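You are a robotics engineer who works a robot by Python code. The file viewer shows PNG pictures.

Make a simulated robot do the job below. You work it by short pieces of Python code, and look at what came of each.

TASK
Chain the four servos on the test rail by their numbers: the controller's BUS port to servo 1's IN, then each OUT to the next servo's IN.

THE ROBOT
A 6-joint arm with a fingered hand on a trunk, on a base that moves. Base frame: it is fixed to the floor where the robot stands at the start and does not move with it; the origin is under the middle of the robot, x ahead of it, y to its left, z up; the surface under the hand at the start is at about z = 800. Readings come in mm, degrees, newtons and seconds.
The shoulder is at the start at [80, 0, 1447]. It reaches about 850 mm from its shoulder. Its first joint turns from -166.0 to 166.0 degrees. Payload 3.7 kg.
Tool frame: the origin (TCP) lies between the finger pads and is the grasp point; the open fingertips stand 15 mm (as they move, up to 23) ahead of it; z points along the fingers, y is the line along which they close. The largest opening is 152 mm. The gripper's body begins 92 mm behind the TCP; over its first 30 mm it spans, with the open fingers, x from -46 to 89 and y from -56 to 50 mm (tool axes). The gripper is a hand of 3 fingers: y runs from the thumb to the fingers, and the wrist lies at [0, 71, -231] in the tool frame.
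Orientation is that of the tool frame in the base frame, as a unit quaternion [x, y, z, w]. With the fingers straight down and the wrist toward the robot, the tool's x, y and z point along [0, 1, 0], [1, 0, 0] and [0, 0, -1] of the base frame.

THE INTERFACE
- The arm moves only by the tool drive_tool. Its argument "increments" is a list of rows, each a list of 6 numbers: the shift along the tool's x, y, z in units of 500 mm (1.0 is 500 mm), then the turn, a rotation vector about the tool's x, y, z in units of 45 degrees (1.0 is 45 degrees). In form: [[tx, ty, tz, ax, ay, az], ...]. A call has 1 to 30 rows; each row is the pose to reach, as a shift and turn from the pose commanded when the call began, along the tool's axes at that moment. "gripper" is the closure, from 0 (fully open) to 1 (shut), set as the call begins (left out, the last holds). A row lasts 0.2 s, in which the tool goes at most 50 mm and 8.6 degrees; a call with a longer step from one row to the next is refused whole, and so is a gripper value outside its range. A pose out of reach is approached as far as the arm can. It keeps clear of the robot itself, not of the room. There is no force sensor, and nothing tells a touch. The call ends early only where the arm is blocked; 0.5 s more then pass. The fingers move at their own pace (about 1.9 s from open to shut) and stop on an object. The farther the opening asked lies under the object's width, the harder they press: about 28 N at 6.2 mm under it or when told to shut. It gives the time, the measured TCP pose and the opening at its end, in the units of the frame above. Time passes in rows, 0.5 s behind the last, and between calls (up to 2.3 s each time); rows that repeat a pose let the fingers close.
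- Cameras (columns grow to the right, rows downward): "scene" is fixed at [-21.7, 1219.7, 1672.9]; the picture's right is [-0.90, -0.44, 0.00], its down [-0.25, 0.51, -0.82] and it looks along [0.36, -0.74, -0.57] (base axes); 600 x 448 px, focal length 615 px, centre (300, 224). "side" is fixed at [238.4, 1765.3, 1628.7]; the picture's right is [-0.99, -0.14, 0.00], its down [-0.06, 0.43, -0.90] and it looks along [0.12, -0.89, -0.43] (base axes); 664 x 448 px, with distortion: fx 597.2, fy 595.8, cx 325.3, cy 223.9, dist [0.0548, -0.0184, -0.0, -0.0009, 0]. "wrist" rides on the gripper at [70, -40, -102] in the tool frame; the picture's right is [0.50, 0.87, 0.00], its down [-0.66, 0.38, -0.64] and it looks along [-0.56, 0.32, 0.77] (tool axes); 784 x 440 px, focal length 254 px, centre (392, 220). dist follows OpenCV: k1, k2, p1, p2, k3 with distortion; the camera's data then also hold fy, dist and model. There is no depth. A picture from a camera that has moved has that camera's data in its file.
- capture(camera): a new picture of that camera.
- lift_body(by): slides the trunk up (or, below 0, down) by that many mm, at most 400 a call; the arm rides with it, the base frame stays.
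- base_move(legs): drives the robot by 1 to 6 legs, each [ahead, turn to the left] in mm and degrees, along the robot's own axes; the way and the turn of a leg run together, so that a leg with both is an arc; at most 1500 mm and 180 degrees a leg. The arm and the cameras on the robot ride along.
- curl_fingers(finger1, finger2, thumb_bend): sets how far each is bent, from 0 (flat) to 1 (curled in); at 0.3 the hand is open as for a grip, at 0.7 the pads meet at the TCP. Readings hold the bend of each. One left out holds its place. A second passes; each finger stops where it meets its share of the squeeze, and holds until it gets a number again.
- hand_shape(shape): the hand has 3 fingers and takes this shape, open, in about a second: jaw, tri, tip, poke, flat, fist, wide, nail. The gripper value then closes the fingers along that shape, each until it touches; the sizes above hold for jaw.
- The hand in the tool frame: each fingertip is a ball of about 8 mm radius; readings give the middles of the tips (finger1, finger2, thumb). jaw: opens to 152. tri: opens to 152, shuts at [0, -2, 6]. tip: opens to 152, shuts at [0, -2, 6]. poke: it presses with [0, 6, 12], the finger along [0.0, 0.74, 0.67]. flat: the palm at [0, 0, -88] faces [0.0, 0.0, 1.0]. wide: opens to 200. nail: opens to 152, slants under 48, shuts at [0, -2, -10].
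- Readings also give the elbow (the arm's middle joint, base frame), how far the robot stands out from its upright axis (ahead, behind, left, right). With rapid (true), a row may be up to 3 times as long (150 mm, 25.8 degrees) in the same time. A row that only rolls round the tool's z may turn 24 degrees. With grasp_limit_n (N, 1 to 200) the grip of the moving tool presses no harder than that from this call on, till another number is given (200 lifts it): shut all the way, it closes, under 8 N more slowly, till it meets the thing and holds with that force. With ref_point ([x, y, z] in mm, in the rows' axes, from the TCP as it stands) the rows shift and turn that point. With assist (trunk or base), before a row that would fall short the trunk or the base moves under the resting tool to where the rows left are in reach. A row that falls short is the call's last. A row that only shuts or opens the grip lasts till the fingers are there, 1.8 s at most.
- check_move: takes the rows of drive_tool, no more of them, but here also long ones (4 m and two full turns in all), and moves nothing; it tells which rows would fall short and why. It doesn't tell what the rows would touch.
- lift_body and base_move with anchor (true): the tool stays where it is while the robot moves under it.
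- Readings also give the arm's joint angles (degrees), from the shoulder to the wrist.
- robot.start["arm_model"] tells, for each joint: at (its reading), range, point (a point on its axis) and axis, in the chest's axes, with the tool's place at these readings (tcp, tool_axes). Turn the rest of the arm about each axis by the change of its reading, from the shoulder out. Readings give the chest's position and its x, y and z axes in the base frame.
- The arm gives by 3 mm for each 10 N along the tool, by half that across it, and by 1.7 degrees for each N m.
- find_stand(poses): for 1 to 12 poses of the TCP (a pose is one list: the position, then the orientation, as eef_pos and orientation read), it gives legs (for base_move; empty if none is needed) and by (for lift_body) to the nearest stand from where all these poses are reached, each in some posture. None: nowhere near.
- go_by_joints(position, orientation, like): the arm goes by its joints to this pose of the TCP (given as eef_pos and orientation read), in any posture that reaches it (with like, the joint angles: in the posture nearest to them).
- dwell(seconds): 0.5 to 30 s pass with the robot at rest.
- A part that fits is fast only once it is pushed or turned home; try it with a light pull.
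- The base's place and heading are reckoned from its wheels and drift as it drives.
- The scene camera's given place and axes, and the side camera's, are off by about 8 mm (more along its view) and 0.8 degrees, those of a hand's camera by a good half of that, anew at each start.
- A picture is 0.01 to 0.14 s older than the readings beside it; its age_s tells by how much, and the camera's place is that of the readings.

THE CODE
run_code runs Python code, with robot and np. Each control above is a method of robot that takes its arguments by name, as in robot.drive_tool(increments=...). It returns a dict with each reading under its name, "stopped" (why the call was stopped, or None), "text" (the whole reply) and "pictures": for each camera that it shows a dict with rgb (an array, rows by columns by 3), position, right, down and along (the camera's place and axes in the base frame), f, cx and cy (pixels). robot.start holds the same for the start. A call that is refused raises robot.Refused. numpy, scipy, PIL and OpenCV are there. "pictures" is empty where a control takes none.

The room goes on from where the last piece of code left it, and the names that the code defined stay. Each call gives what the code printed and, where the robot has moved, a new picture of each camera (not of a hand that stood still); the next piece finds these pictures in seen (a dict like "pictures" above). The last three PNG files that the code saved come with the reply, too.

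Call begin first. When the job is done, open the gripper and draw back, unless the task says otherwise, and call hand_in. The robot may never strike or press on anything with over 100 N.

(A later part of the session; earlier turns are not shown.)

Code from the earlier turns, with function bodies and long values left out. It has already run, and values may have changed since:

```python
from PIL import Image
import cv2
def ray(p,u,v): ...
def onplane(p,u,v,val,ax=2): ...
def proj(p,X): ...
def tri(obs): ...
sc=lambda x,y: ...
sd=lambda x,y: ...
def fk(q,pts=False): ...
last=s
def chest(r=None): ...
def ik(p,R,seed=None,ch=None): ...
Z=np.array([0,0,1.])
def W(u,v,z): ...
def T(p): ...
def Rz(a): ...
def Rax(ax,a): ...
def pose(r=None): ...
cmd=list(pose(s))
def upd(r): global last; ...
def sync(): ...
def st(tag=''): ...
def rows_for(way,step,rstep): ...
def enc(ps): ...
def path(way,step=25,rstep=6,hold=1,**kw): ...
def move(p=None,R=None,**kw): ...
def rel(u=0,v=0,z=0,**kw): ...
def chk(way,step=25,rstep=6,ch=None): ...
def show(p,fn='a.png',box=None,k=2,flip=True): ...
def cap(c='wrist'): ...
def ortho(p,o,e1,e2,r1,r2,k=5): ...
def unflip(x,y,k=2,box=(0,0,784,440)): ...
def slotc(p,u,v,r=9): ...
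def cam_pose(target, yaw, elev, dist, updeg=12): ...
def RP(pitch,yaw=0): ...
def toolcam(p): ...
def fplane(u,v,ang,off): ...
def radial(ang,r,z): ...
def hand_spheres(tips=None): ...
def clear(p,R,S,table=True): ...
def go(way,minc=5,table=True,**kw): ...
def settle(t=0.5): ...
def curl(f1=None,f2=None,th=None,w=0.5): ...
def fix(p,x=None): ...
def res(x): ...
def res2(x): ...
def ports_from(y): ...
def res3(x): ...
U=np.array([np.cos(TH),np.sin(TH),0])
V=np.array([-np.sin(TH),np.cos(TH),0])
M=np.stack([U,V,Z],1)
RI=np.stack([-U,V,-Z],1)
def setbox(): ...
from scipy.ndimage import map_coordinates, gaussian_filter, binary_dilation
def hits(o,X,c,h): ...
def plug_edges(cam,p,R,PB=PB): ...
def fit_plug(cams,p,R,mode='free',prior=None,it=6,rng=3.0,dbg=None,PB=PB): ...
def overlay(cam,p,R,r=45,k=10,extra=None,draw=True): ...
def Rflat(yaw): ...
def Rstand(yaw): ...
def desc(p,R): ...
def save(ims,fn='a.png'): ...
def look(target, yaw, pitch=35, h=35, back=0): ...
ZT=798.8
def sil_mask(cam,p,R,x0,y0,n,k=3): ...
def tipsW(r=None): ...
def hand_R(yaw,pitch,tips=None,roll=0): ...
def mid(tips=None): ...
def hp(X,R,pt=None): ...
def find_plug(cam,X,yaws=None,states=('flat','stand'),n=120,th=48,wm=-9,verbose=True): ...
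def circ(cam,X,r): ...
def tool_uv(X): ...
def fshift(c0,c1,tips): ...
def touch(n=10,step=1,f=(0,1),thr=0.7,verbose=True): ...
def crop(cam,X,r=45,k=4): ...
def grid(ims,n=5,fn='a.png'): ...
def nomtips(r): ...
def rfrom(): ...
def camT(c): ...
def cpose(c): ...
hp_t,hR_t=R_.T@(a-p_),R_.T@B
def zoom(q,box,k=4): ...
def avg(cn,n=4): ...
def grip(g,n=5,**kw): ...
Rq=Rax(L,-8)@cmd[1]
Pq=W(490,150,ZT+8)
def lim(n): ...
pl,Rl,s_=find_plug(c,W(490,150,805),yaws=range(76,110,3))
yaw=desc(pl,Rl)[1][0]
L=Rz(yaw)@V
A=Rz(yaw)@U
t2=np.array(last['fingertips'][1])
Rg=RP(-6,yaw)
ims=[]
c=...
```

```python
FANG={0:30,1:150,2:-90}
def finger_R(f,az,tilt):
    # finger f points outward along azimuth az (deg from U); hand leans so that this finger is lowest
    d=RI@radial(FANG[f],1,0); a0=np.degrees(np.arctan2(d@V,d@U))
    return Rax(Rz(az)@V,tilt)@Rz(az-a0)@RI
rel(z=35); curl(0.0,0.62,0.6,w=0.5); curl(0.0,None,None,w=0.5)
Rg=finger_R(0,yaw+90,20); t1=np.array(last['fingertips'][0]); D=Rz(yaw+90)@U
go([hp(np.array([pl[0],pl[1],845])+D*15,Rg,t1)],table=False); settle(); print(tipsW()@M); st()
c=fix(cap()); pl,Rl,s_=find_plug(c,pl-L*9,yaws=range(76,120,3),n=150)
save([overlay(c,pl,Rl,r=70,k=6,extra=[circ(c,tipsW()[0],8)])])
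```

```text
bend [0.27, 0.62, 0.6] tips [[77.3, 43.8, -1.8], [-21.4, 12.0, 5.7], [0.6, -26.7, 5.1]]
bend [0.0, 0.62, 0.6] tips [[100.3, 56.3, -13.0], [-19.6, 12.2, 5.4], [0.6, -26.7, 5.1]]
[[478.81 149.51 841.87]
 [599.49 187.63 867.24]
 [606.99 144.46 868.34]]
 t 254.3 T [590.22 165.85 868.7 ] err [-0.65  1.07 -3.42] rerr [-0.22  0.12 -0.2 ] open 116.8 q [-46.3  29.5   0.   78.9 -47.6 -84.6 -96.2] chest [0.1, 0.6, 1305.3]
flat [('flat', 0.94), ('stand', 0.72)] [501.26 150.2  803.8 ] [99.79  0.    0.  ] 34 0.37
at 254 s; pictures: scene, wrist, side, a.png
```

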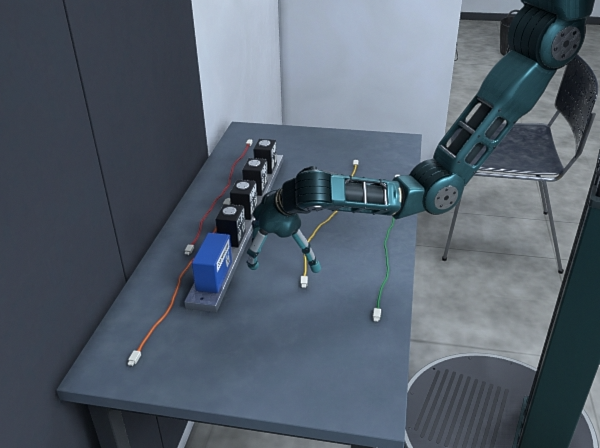

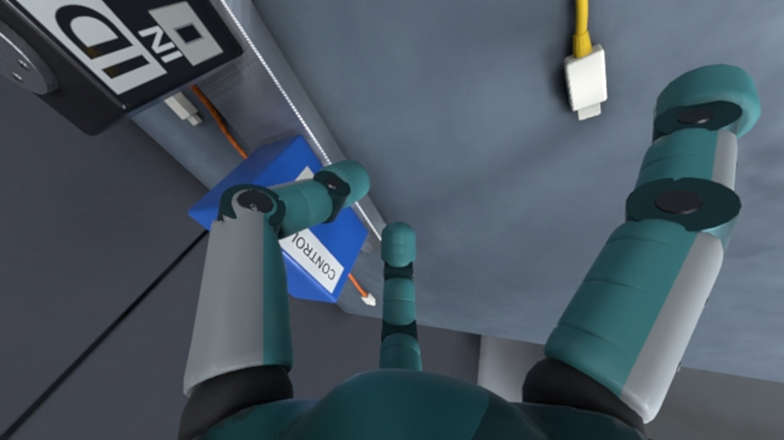

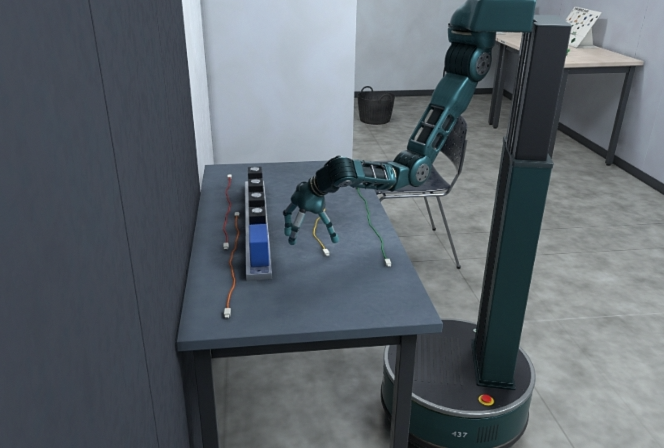

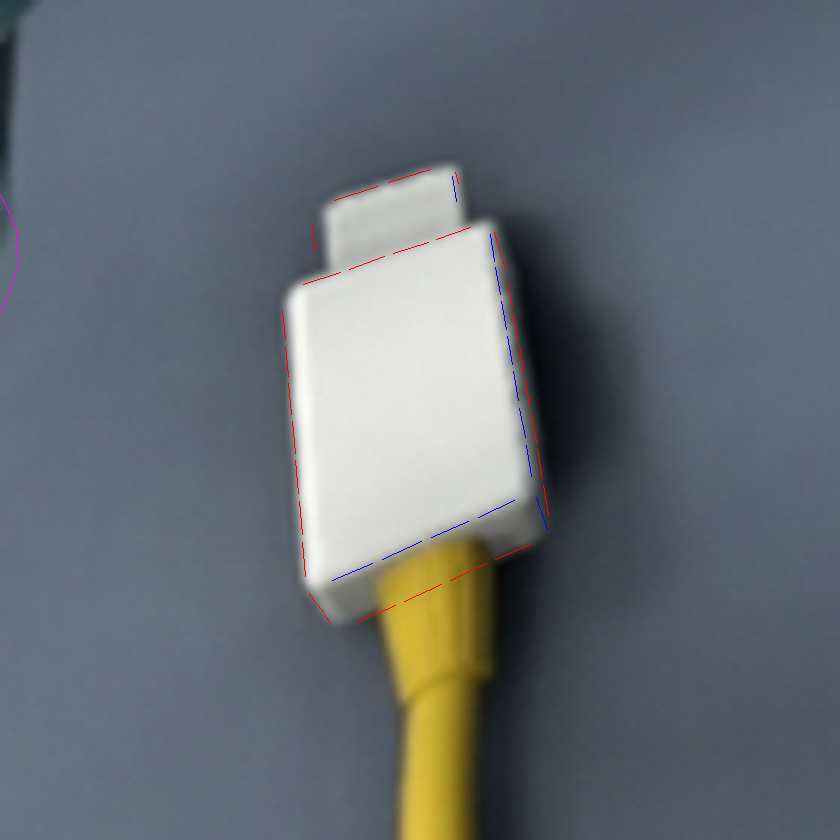

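```python
def fine(p,R,n=2,tol=0.9,**kw):
    # closed loop on the measured position
    go([(p,R)],**kw); settle()
    for i in range(n):
        e=p-pose()[0]
        if np.linalg.norm(e)<tol*1.5: break
        move(cmd[0]+e*0.8,hold=1)
yaw=desc(pl,Rl)[1][0]; D=Rz(yaw+90)@U; A=Rz(yaw)@U; Rg=finger_R(0,yaw+90,20)
fine(*hp(np.array([pl[0],pl[1],822])+D*4,Rg,t1),table=False); print(tipsW()@M); st()
ims=[]
for dl,dz in [(0,-3),(0,-1.5),(0,-1.5),(1.5,0),(1.5,0),(1.5,0),(1.5,0),(1.5,0),(1.5,0),(1.5,0),(1.5,0),(1.5,0),(1.5,-.3),(1.5,-.3),(1.5,-.3)]:
    move(cmd[0]+D*dl+Z*dz,hold=0); c=fix(cap()); ims.append(crop(c,pl+Z*3+D*5,r=60,k=3)); print(tipsW()[0]@M,last['fingertips'][0],round(last['eef_pos'][2]-cmd[0][2],1))
grid(ims)
```

```text
[[497.73 149.44 822.54]
 [616.99 191.47 848.4 ]
 [625.91 148.56 849.48]]
 t 256.2 T [608.44 169.4  849.8 ] err [ 0.63  1.93 -1.26] rerr [-0.15 -0.1  -0.32] open 116.8 q [-45.2  31.7   0.   70.1 -47.3 -78.2 -93.3] chest [0.1, 0.2, 1305.3]
[499.19 148.72 820.14] [100.3, 56.3, -13.0] -0.7
[498.46 148.72 818.54] [100.3, 56.3, -13.0] -0.8
[497.61 149.18 817.25] [99.7, 57.7, -13.3] -1.3
[498.38 149.42 818.82] [97.2, 55.8, -11.1] 1.1
[492.56 148.81 817.38] [101.2, 57.9, -14.2] -1.3
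[499.05 149.22 816.9 ] [95.1, 54.5, -10.2] -0.4
[490.83 150.05 816.38] [99.7, 57.9, -12.7] -1.3
[490.66 148.92 818.56] [100.1, 57.8, -13.1] 0.6
[488.2  148.26 817.36] [100.1, 57.8, -13.1] -0.6
[486.96 148.29 817.06] [100.1, 57.8, -13.1] -0.9
[486.69 147.33 817.46] [100.1, 57.8, -13.1] -0.5
[485.07 146.74 817.56] [100.1, 57.8, -13.1] -0.4
[482.88 145.58 816.86] [100.1, 57.8, -13.1] -0.8
[482.1  147.25 817.96] [100.1, 57.8, -13.1] 0.6
[480.99 146.63 816.76] [100.1, 57.8, -13.1] -0.3
at 265 s; pictures: scene, wrist, side, a.png
```

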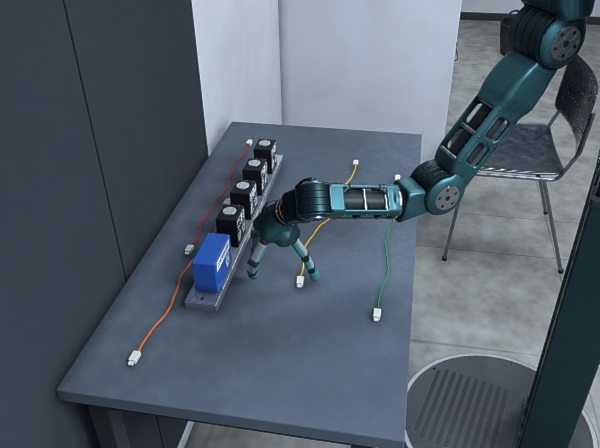

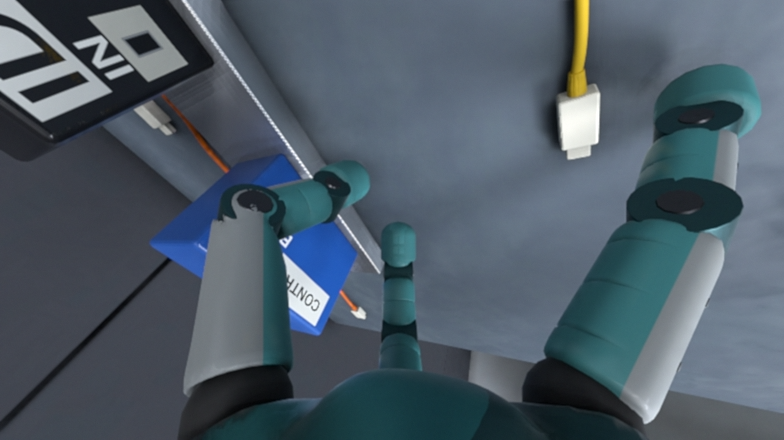

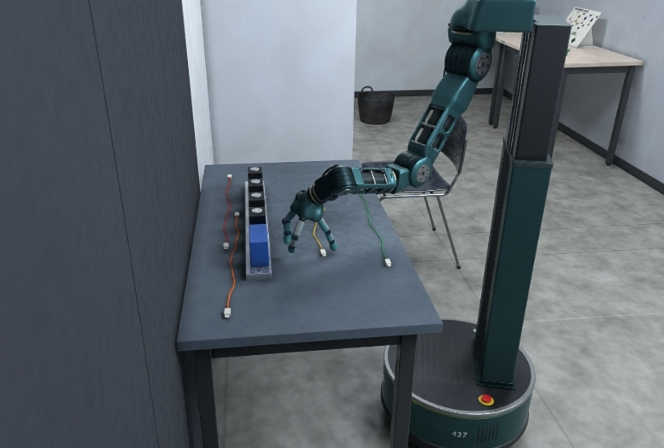

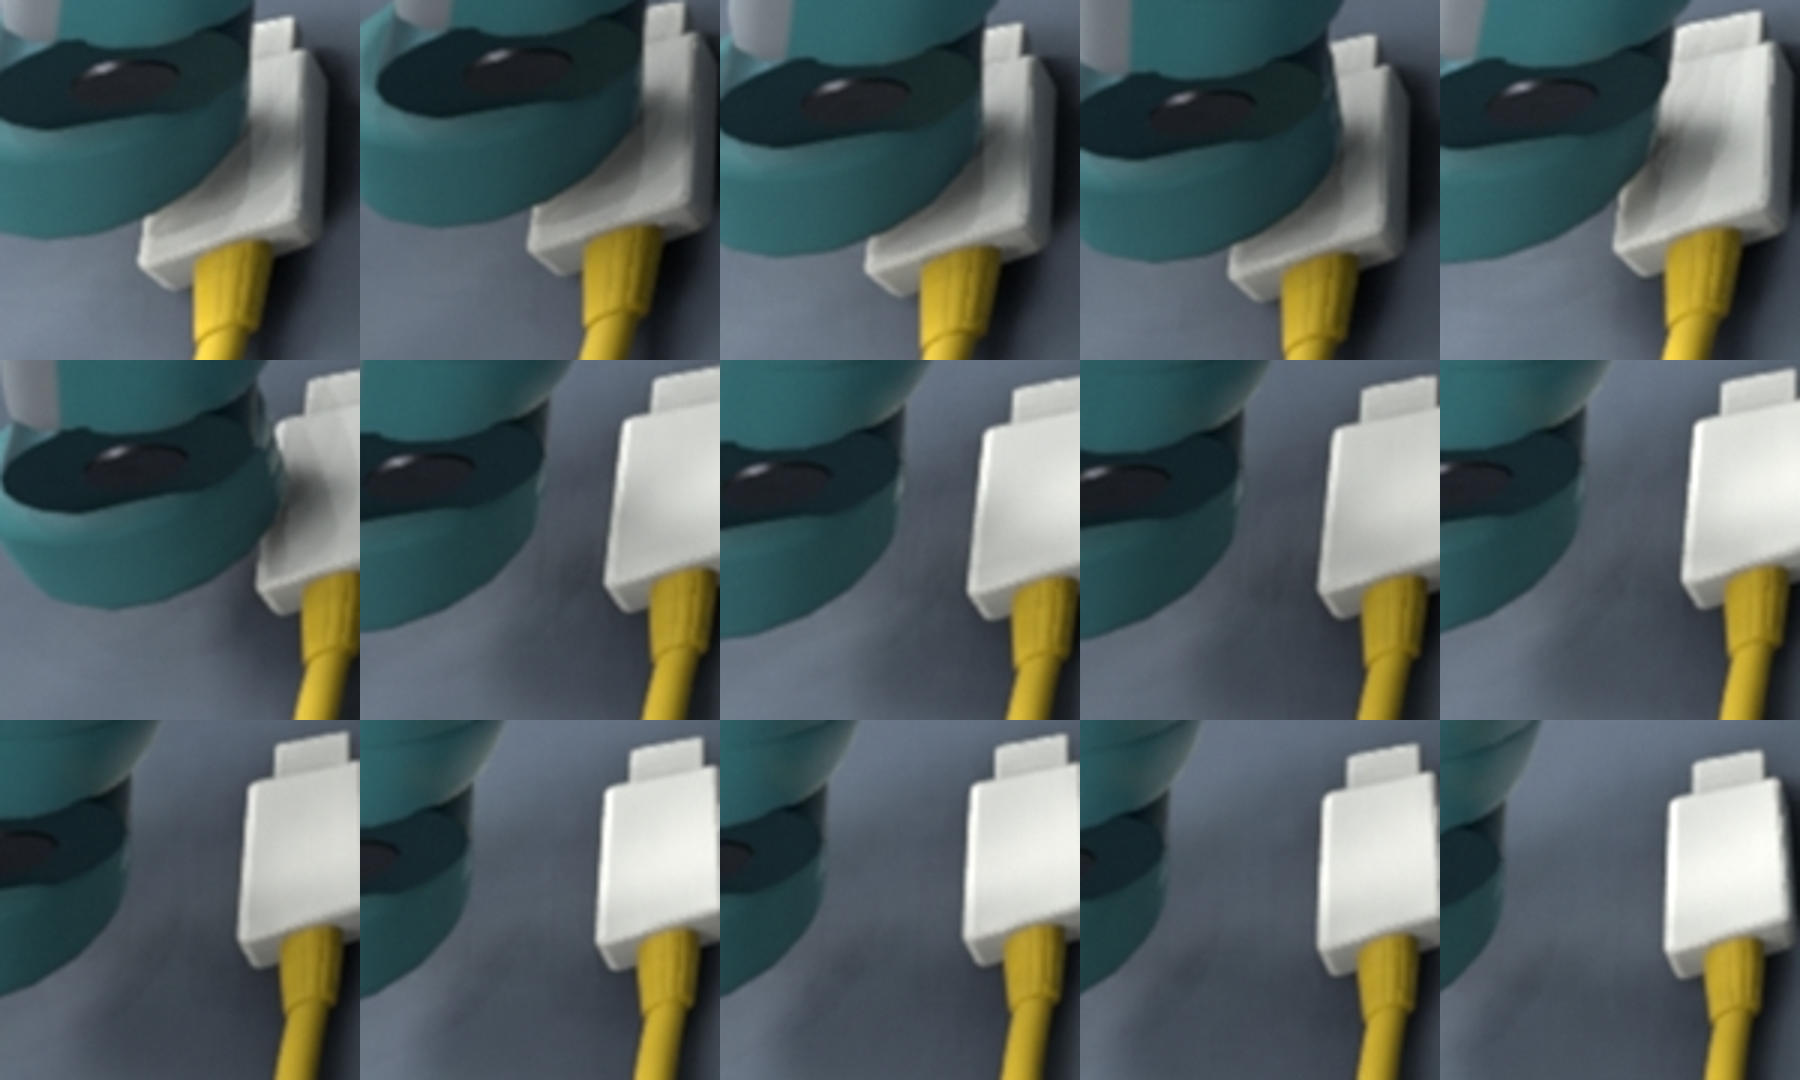

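```python
move(cmd[0]+Z*40+D*50); upd(robot.hand_shape(shape='wide')); grip(0.0,6); print(last['fingertips'],last['bend'])
t1=np.array(last['fingertips'][0])
c=fix(cap()); pl,Rl,s_=find_plug(c,pl-D*12,yaws=range(76,130,3),n=150)
yaw=desc(pl,Rl)[1][0]; D=Rz(yaw+90)@U; A=Rz(yaw)@U; Rg=finger_R(0,yaw+90,25)
S=hand_spheres(); print(clear(*hp(np.array([pl[0],pl[1],816])+D*4,Rg,t1),S,False))
```

```text
[[93.8, 55.0, -8.9], [-94.0, 55.3, -9.2], [0.2, -108.0, -11.3]] [0.09, 0.09, 0.03]
flat [('flat', 0.92), ('stand', 0.75)] [510.91 153.78 803.8 ] [95.81  0.    0.  ] 35 0.19
(-3.556300434560626, 's3')
at 268 s; pictures: scene, wrist, side
```

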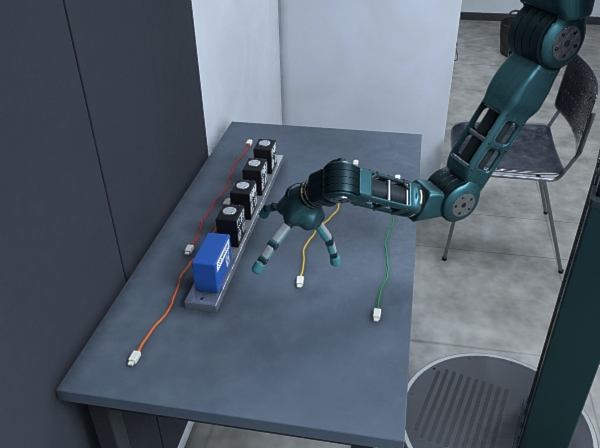

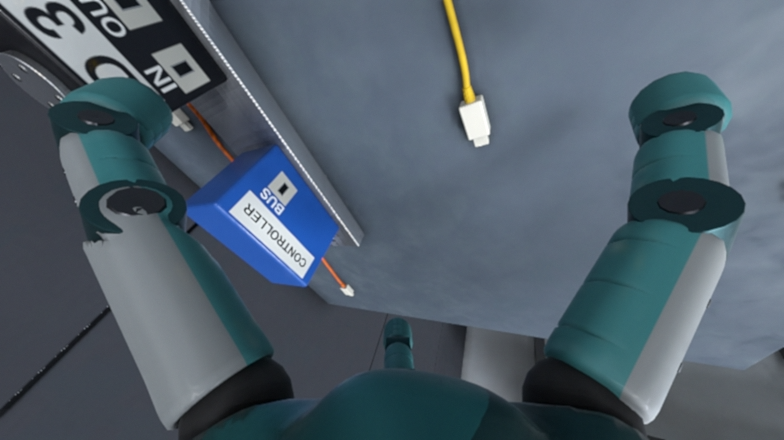

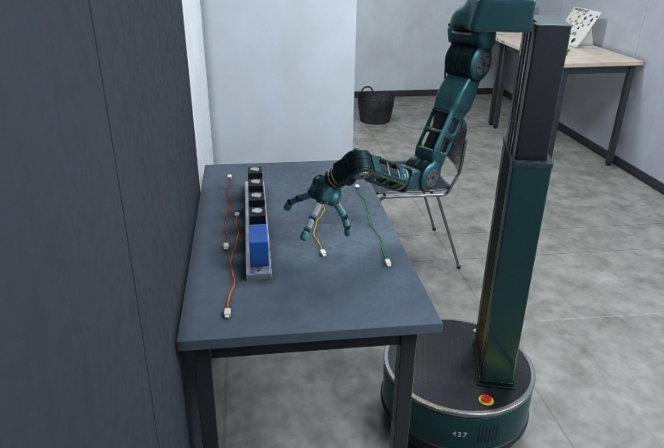

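```python
t3=np.array(last['fingertips'][2]); D=Rz(yaw-90)@U; Rg=finger_R(2,yaw-90,15)
go([(cmd[0]+W(-100,0,10),cmd[1]),hp(np.array([pl[0],pl[1],845])+D*15,Rg,t3)],table=False); settle(); st()
c=fix(cap()); pl,Rl,s_=find_plug(c,pl,yaws=range(76,130,3),n=150)
fine(*hp(np.array([pl[0],pl[1],822])+D*4,Rg,t3),table=False); print(tipsW()@M); st()
ims=[]
for dl,dz in [(0,-3),(0,-1.5),(0,-1.5),(1.5,0),(1.5,0),(1.5,0),(1.5,0),(1.5,0),(1.5,0),(1.5,0),(1.5,0),(1.5,0),(1.5,-.3),(1.5,-.3),(1.5,-.3)]:
    move(cmd[0]+D*dl+Z*dz,hold=0); c=fix(cap()); ims.append(crop(c,pl+Z*3+D*2,r=60,k=3)); print(tipsW()[2]@M,last['fingertips'][2],round(last['eef_pos'][2]-cmd[0][2],1))
grid(ims)
```

```text
t 272.6 T [420.16 145.63 861.4 ] err [ 1.04  0.99 -0.64] rerr [-0.02 -0.44  0.01] open 199.8 q [ -42.    17.2    0.   105.6   -8.7  -98.7 -162.4] chest [-0.1, 0.3, 1305.3]
flat [('flat', 0.93), ('stand', 0.72)] [510.04 151.84 803.8 ] [95.68  0.    0.  ] 34 0.3
[[366.68  42.08 861.54]
 [347.49 230.61 862.26]
 [514.64 151.21 822.37]]
 t 274.9 T [407.85 140.55 838.9 ] err [ 1.77  0.34 -0.84] rerr [-0.   -0.28  0.  ] open 199.8 q [ -42.2   13.4    0.   106.1   -8.7  -95.6 -161.7] chest [0.0, 0.3, 1305.3]
[514.44 151.8  819.87] [0.2, -108.0, -11.3] -0.6
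[514.46 151.68 817.07] [0.2, -108.0, -11.3] -1.6
[516.66 151.79 816.66] [0.2, -109.1, -12.4] -1.6
[514.72 151.76 816.13] [0.1, -107.6, -11.6] -2.1
[517.51 153.63 817.22] [0.1, -107.6, -11.6] -1.2
[518.82 152.21 817.3 ] [0.1, -107.6, -11.6] -1.1
[521.52 153.81 818.73] [0.1, -107.6, -11.6] 0.5
[521.63 154.07 818.46] [0.1, -107.6, -11.6] 0.7
[522.57 153.2  816.95] [0.1, -107.6, -11.6] -1.1
[522.   154.28 817.26] [0.1, -107.6, -11.6] -0.5
[525.34 153.02 818.96] [0.1, -107.6, -11.6] 1.5
[526.9  152.74 815.78] [0.0, -108.8, -10.9] -0.7
[528.94 154.46 815.38] [0.0, -108.8, -10.9] -0.8
[529.87 154.68 815.56] [0.0, -108.8, -10.9] -0.3
[531.16 155.71 815.48] [0.0, -108.8, -10.9] -0.1
at 284 s; pictures: scene, wrist, side, a.png
```

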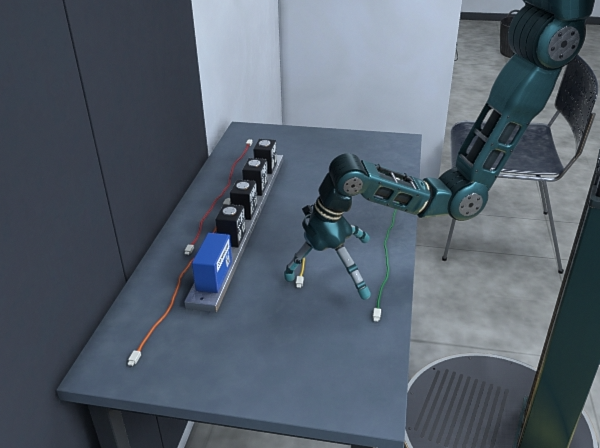

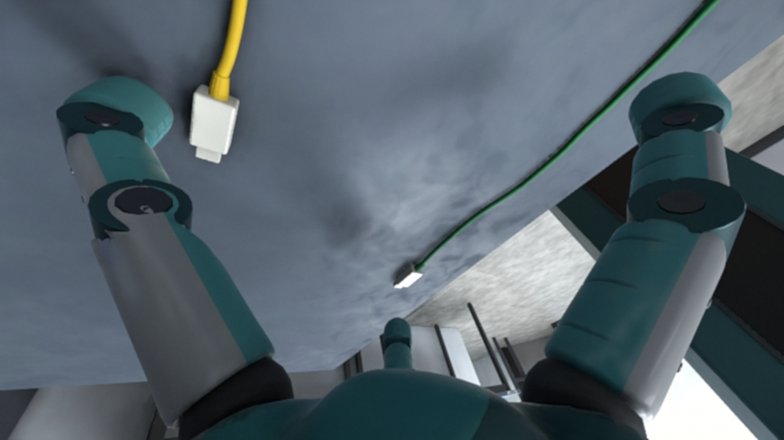

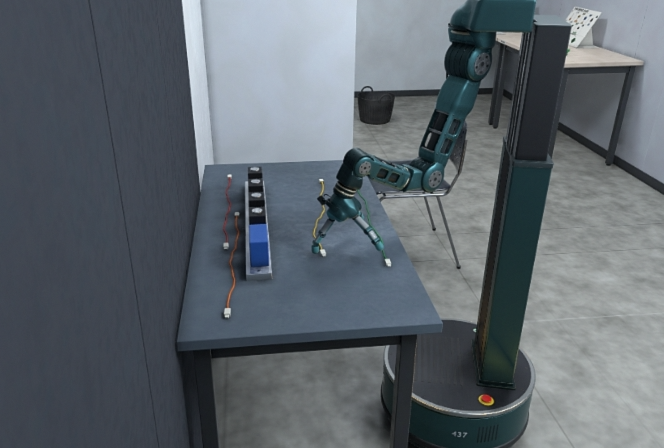

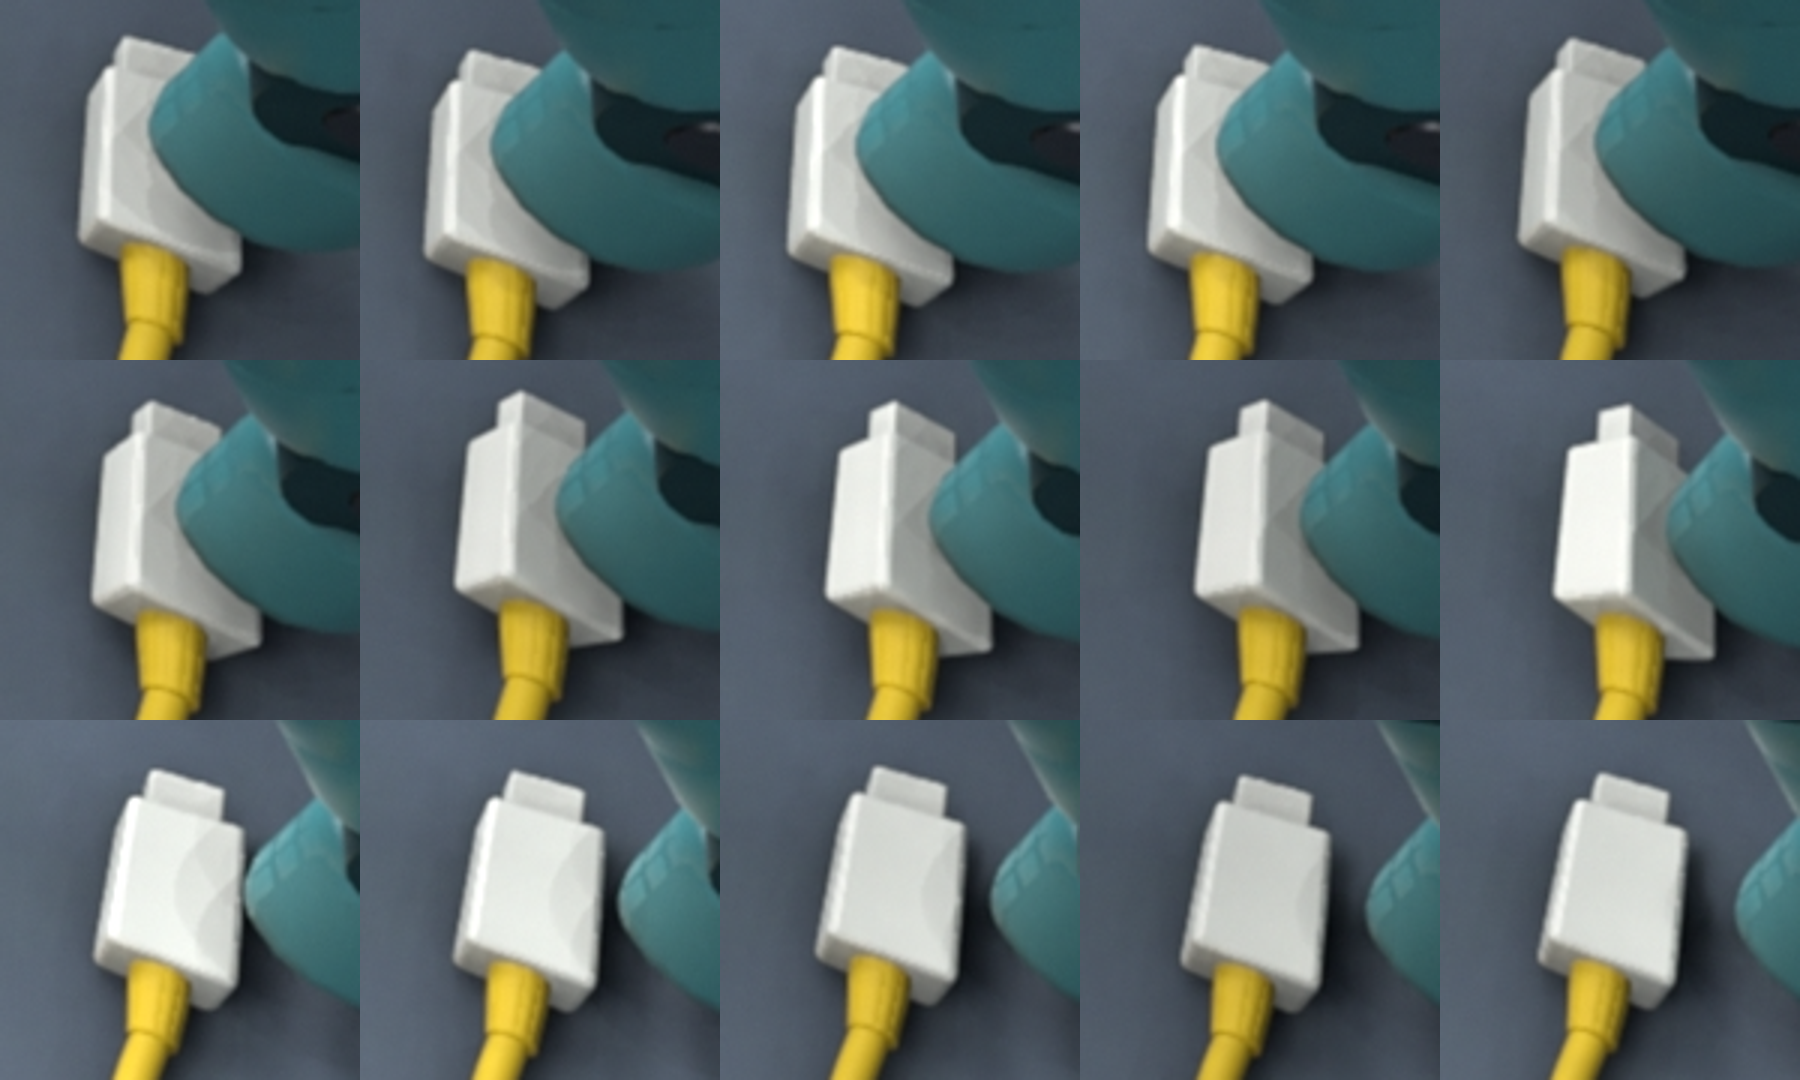

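```python
rel(z=7,hold=1); c=fix(cap()); pl,Rl,s_=find_plug(c,pl,yaws=range(76,130,3),n=150)
fine(*hp(np.array([pl[0],pl[1],822])+D*4,Rg,t3),table=False); print(tipsW()@M); st()
ims=[]
for dl,dz in [(0,-4.5),(0,-1.5),(2,-.3),(2,-.2),(2,-.2),(2,-.3),(1.5,-.4),(1.5,-.5),(1.5,-.6),(1.5,-.6),(1.5,-.6),(1.5,-.6),(1.5,-.6),(1.5,-.3),(1.5,-.3)]:
    move(cmd[0]+D*dl+Z*dz,hold=0); c=fix(cap()); ims.append(crop(c,pl+Z*3+D*2,r=60,k=3)); print(tipsW()[2]@M,last['fingertips'][2],round(last['eef_pos'][2]-cmd[0][2],1))
grid(ims)
```

```text
flat [('flat', 0.95), ('stand', 0.74)] [511.44 152.65 803.8 ] [94.14  0.    0.  ] 35 0.36
[[367.1   44.56 861.16]
 [348.26 233.13 862.14]
 [515.87 153.74 821.38]]
 t 287.0 T [408.42 142.98 838.6 ] err [ 1.92  0.28 -0.18] rerr [ 0.07 -0.21 -0.1 ] open 198.5 q [ -42.5   13.8    0.   105.5   -8.8  -95.6 -161.5] chest [-0.1, 0.3, 1305.3]
[516.11 154.6  817.58] [0.0, -108.8, -10.9] 0.5
[515.46 154.06 817.29] [0.4, -107.7, -11.6] 0.3
[516.41 155.24 816.79] [0.4, -107.7, -11.6] 0.1
[519.6  153.69 816.72] [0.4, -107.7, -11.6] 0.1
[523.22 155.5  817.83] [0.4, -108.9, -11.3] 1.8
[522.95 155.07 817.58] [0.3, -108.7, -11.2] 1.9
[524.91 155.45 815.16] [0.0, -109.6, -11.1] 0.2
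[526.44 155.25 814.62] [-0.2, -108.3, -11.1] -0.5
[527.87 154.94 815.33] [-0.2, -108.3, -11.1] 1.1
[528.52 155.38 813.8 ] [-0.1, -108.5, -10.2] 1.1
[527.01 156.18 812.01] [0.5, -106.7, -10.7] -0.2
[531.38 157.6  812.47] [0.0, -108.0, -10.9] 1.0
[533.18 156.68 809.95] [0.0, -108.0, -10.9] -0.8
[534.09 157.26 810.27] [0.0, -108.0, -10.9] -0.3
[534.84 156.95 810.57] [0.0, -108.0, -10.9] 0.3
at 297 s; pictures: scene, wrist, side, a.png
```

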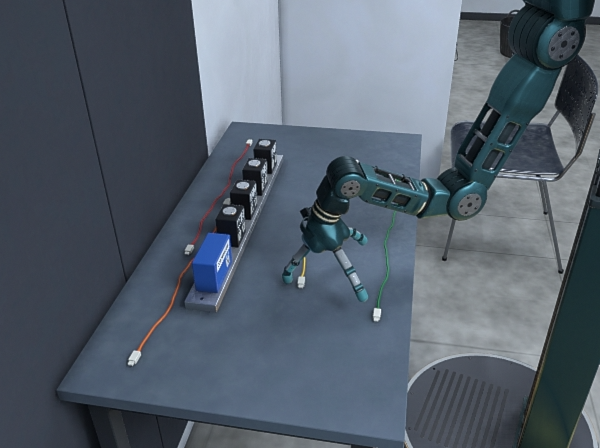

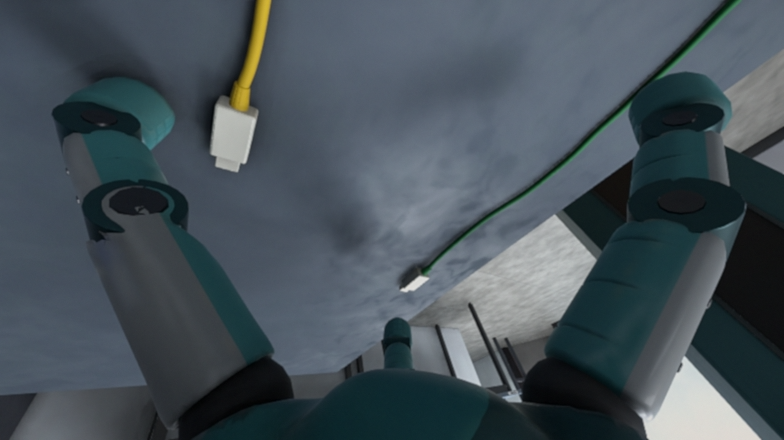

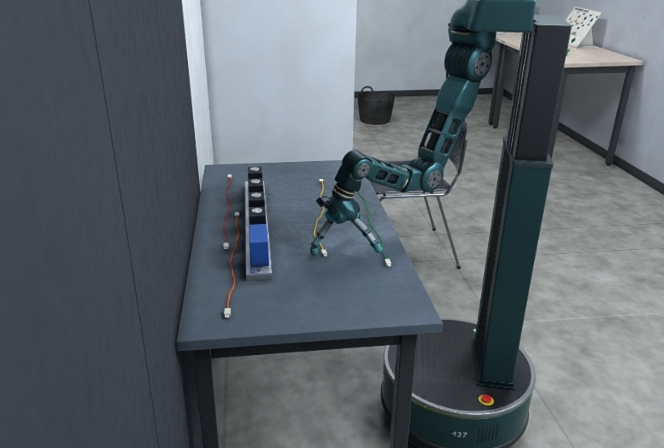

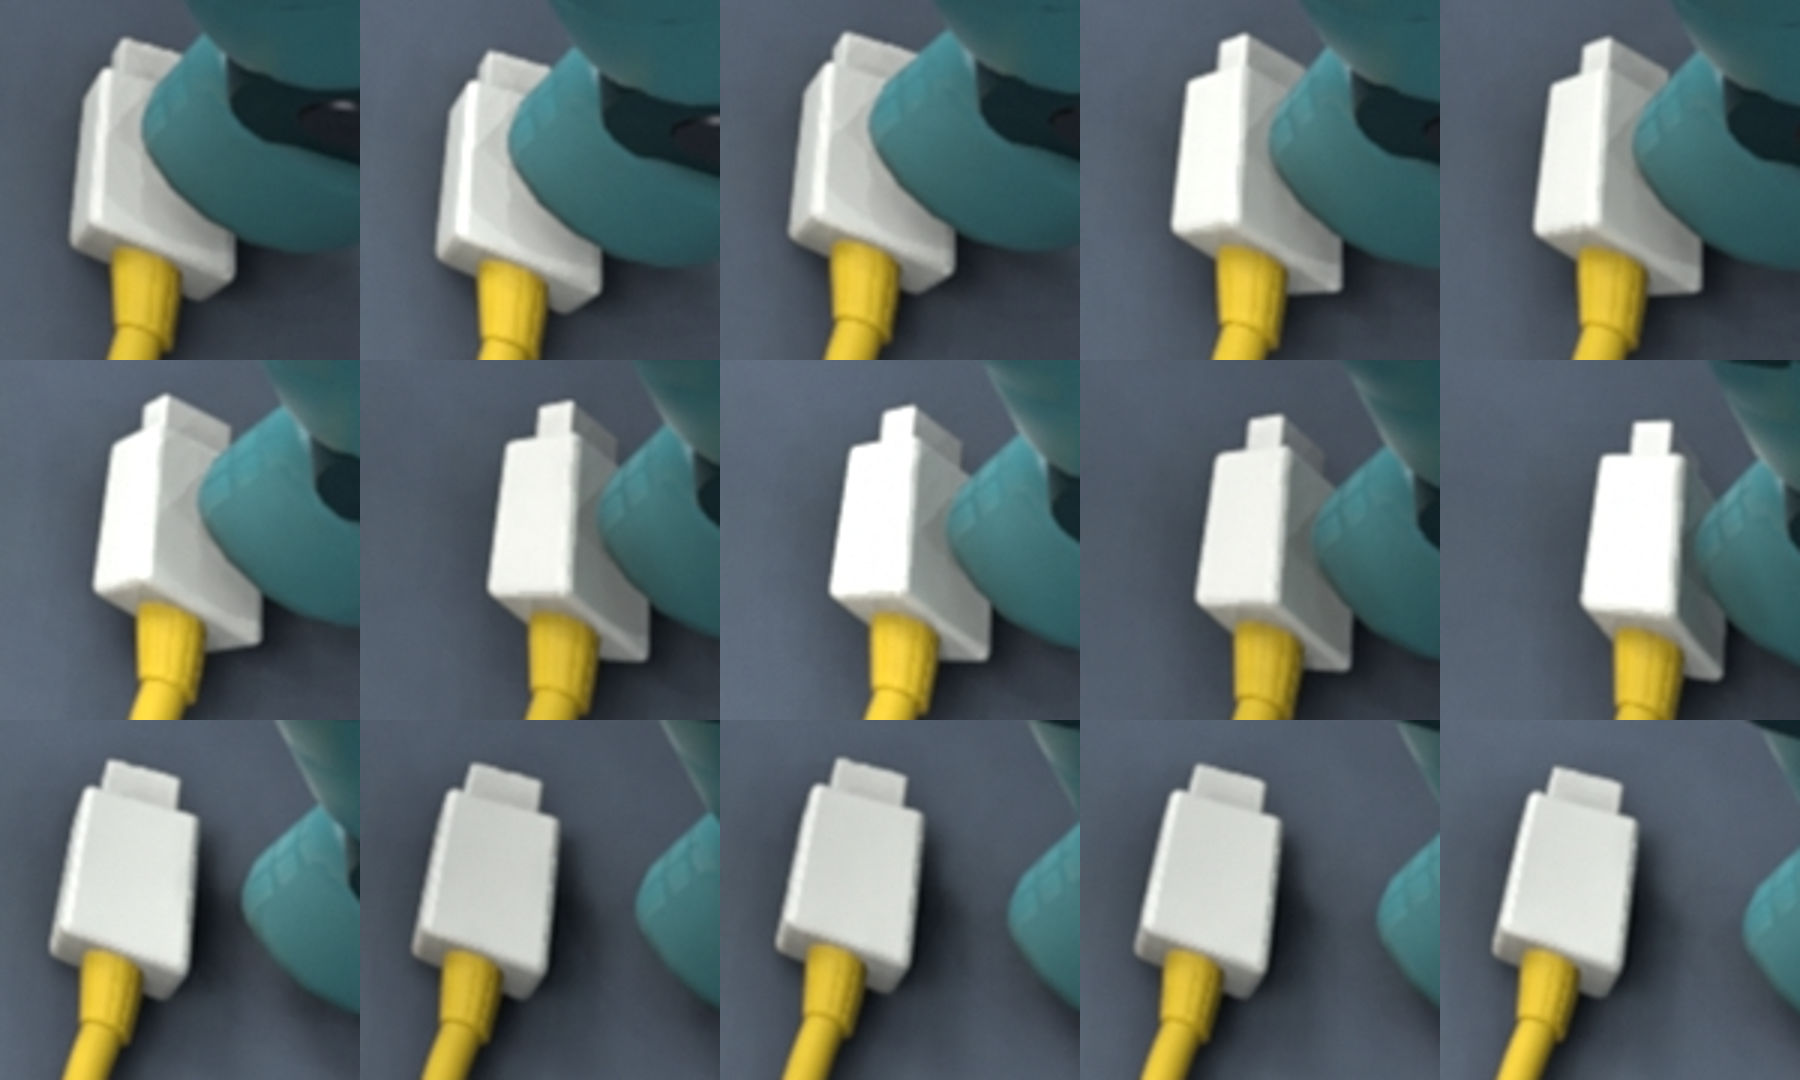

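```python
def roll_try(f,off=4,press=1.5,prof=((8,-1.0),(14,-3.0),(20,-5.5)),step=4,sgn=-1,tilt=15,ax=0):
    global pl,Rl,s_,c
    yaw=desc(pl,Rl)[1][0]; D=Rz(yaw+90*sgn)@U; A=Rz(yaw)@U; Rg=finger_R(f,yaw+90*sgn,tilt)
    tf=np.array(last['fingertips'][f])
    fine(*hp(np.array([pl[0],pl[1],822])+D*off+A*ax,Rg,tf),table=False,minc=3)
    dz=817.6-press-tipsW()[f][2]
    move(cmd[0]+Z*dz,step=2,hold=1); p0=cmd[0].copy()
    path([(p0+D*a+Z*b,Rg) for a,b in prof],step=step,hold=1)
    move(cmd[0]+D*6+Z*14,hold=1)
    c=fix(cap()); pl,Rl,s_=find_plug(c,pl,yaws=np.arange(-30,31,3)+yaw,n=150)
    return s_
rel(z=14,hold=1); c=fix(cap()); pl,Rl,s_=find_plug(c,pl-D*5,yaws=range(76,130,3),n=150)
ims=[]
for kw in [dict(step=3),dict(step=8),dict(step=20,prof=((20,-4.5),)),dict(step=8,off=5.5,prof=((6,-1),(12,-3.5),(17,-6)))]:
    r_=roll_try(2,**kw); ims.append(crop(c,pl,r=60,k=3))
    if r_=='stand': break
grid(ims,4)
```

```text
flat [('flat', 0.94), ('stand', 0.72)] [507.15 153.38 803.8 ] [95.32  0.    0.  ] 43 0.33
flat [('flat', 0.93), ('stand', 0.71)] [507.29 152.34 803.8 ] [94.12  0.    0.  ] 43 0.27
flat [('flat', 0.93), ('stand', 0.71)] [513.21 155.38 803.8 ] [95.33  0.    0.  ] 35 0.25
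flat [('flat', 0.93), ('stand', 0.69)] [515.32 154.62 803.8 ] [90.24  0.    0.  ] 32 0.31
flat [('flat', 0.93), ('stand', 0.72)] [519.37 155.46 803.8 ] [89.02  0.    0.  ] 42 0.28
at 318 s; pictures: scene, wrist, side, a.png
```

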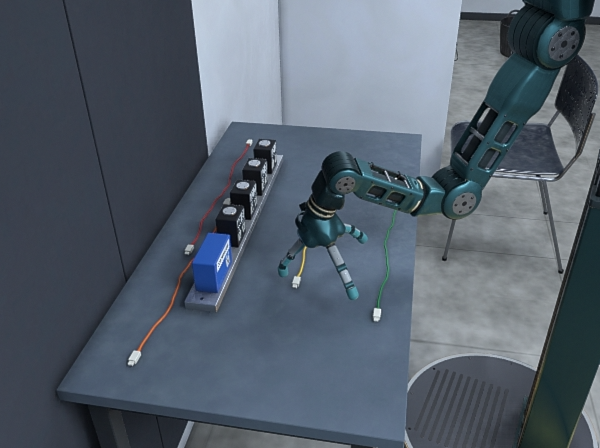

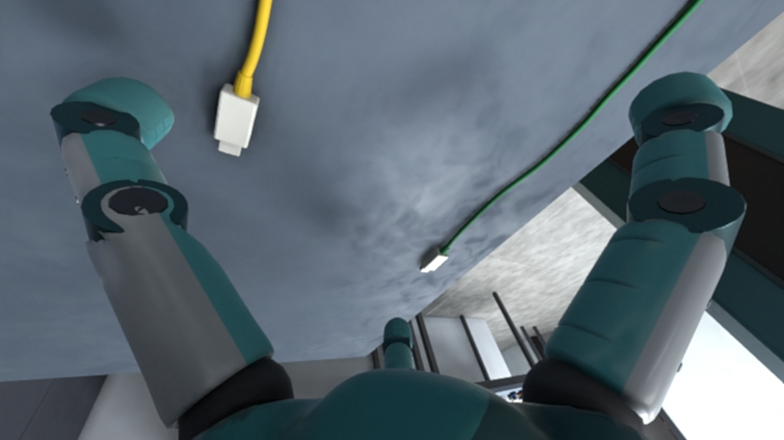

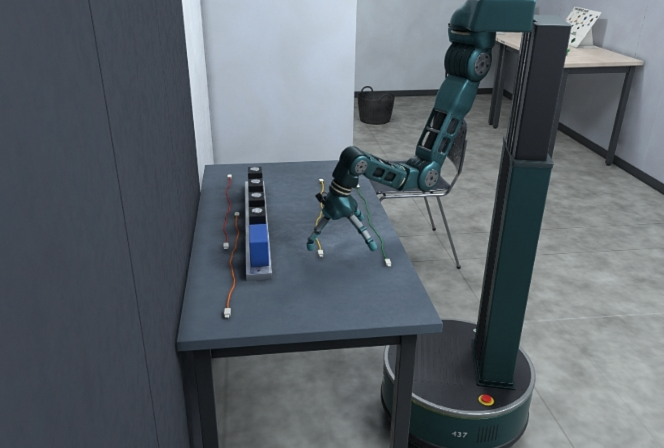

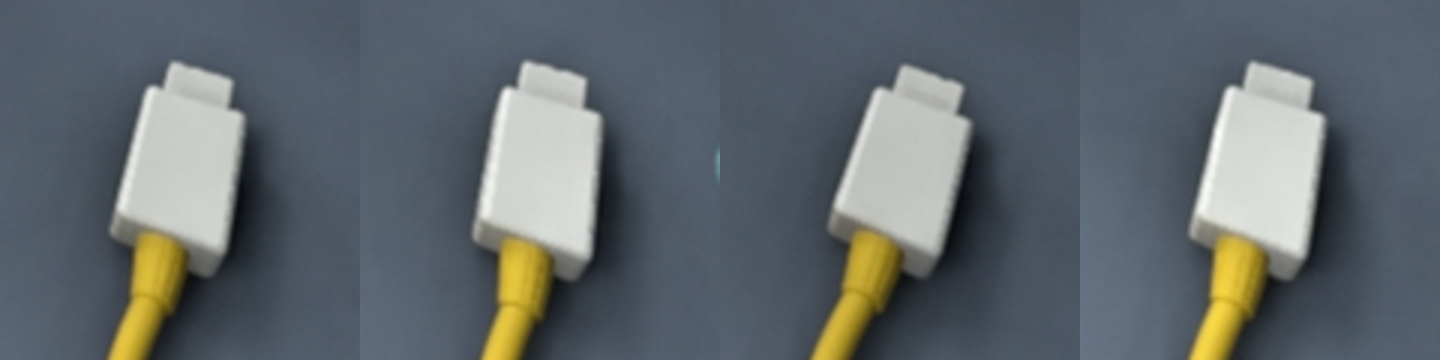

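```python
from scipy.optimize import minimize
def plug_mask(cam,X,n=130,k=3,th=48,wm=-9):
    u,v=proj(cam,X)[0]; x0,y0=int(u)-n//2,int(v)-n//2
    im=np.array(Image.fromarray(cam['rgb']).crop((x0,y0,x0+n,y0+n)).resize((n*k,n*k),Image.BICUBIC)).astype(float)
    im=gaussian_filter(im,(1.5,1.5,0)); g=im.min(2); sat=(im.max(2)-g)/(im.max(2)+1)
    m=((im[...,0]-im[...,2]>wm)&(sat<0.25)&(g>th)).astype(np.uint8); m=cv2.morphologyEx(m,cv2.MORPH_OPEN,np.ones((4,4)))
    nn,lab,stt,cen=cv2.connectedComponentsWithStats(m)
    i=min([i for i in range(1,nn) if stt[i,4]>400],key=lambda i:np.hypot(*(cen[i]-n*k/2)))
    teal=(im[...,1]>im[...,0]*1.3)&(im[...,1]>im[...,2]*0.88); col=(sat>0.4)&(im.max(2)>60)&(im[...,2]<im.max(2))
    return lab==i,binary_dilation(teal|col,iterations=2),x0,y0,n
def tilt_pose(x):
    t=np.radians(x[3]); return np.array([x[0],x[1],ZT+7*abs(np.sin(t))+5*abs(np.cos(t))]),M@Rz(x[2])@Rax([1,0,0],x[3])
def fit_tilt(cam,x0_,ths):
    m,ign,x0,y0,n=plug_mask(cam,tilt_pose(x0_)[0])
    def cost(x):
        mm=sil_mask(cam,*tilt_pose(x),x0,y0,n); return 1-((mm&m)&~ign).sum()/((mm|m)&~ign).sum()
    best=None
    for t in ths:
        x=np.r_[x0_[:3],t]; r=minimize(cost,x,method='Nelder-Mead',options=dict(initial_simplex=np.vstack([x,x+np.diag([2.5,2.5,3,10])]),maxfev=130,xatol=.1,fatol=1e-3))
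        if best is None or r.fun<best.fun: best=r
    return best.x,1-best.fun
yaw=desc(pl,Rl)[1][0]; D=Rz(yaw-90)@U; Rg=finger_R(2,yaw-90,15)
fine(*hp(np.array([pl[0],pl[1],822])+D*4,Rg,np.array(last['fingertips'][2])),table=False)
move(cmd[0]+Z*(816.1-tipsW()[2][2]),step=2,hold=1)
x=np.r_[pl[:2],yaw,0]; ims=[]
for dl,dz in [(2,-.3),(2,-.2),(2,-.2),(2,-.3),(1.5,-.3),(1.5,-.4),(1,-.3),(1,-.3),(1,-.3),(1,-.3),(1,-.3),(1,-.3),(1,-.3),(1,-.3)]:
    move(cmd[0]+D*dl+Z*dz,hold=0); c=fix(cap()); x,iou=fit_tilt(c,x,(x[3],x[3]+15,0)); a,B=tilt_pose(x)
    ims.append(overlay(c,a,B,r=60,k=3)); print(tipsW()[2]@M,T(a),x[2:],round(iou,2))
    if x[3]>63: break
grid(ims)
```

```text
[523.12 155.63 816.54] [519.32 156.07 805.09] [88.82 11.48] 0.95
[525.86 154.88 817.94] [519.6  154.65 805.46] [88.46 15.16] 0.94
[530.49 154.57 818.  ] [519.36 155.43 806.21] [88.48 23.92] 0.95
[530.17 154.12 816.73] [520.82 154.17 806.81] [89.08 33.01] 0.94
[532.47 155.01 814.43] [521.07 154.59 807.08] [89.25 38.71] 0.95
[533.16 154.51 816.13] [523.14 154.68 807.16] [89.1  40.73] 0.94
[533.63 154.62 816.58] [523.79 153.94 807.29] [89.41 45.09] 0.91
[534.11 153.62 814.66] [524.34 154.04 807.33] [89.6  47.08] 0.88
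[535.73 154.21 814.36] [524.8  153.42 807.4 ] [89.22 53.38] 0.84
[537.46 153.51 814.66] [524.55 155.63 807.4 ] [89.45 54.91] 0.84
[537.85 153.62 814.56] [523.31 155.86 806.8 ] [88.21 76.06] 0.84
at 329 s; pictures: scene, wrist, side, a.png
```

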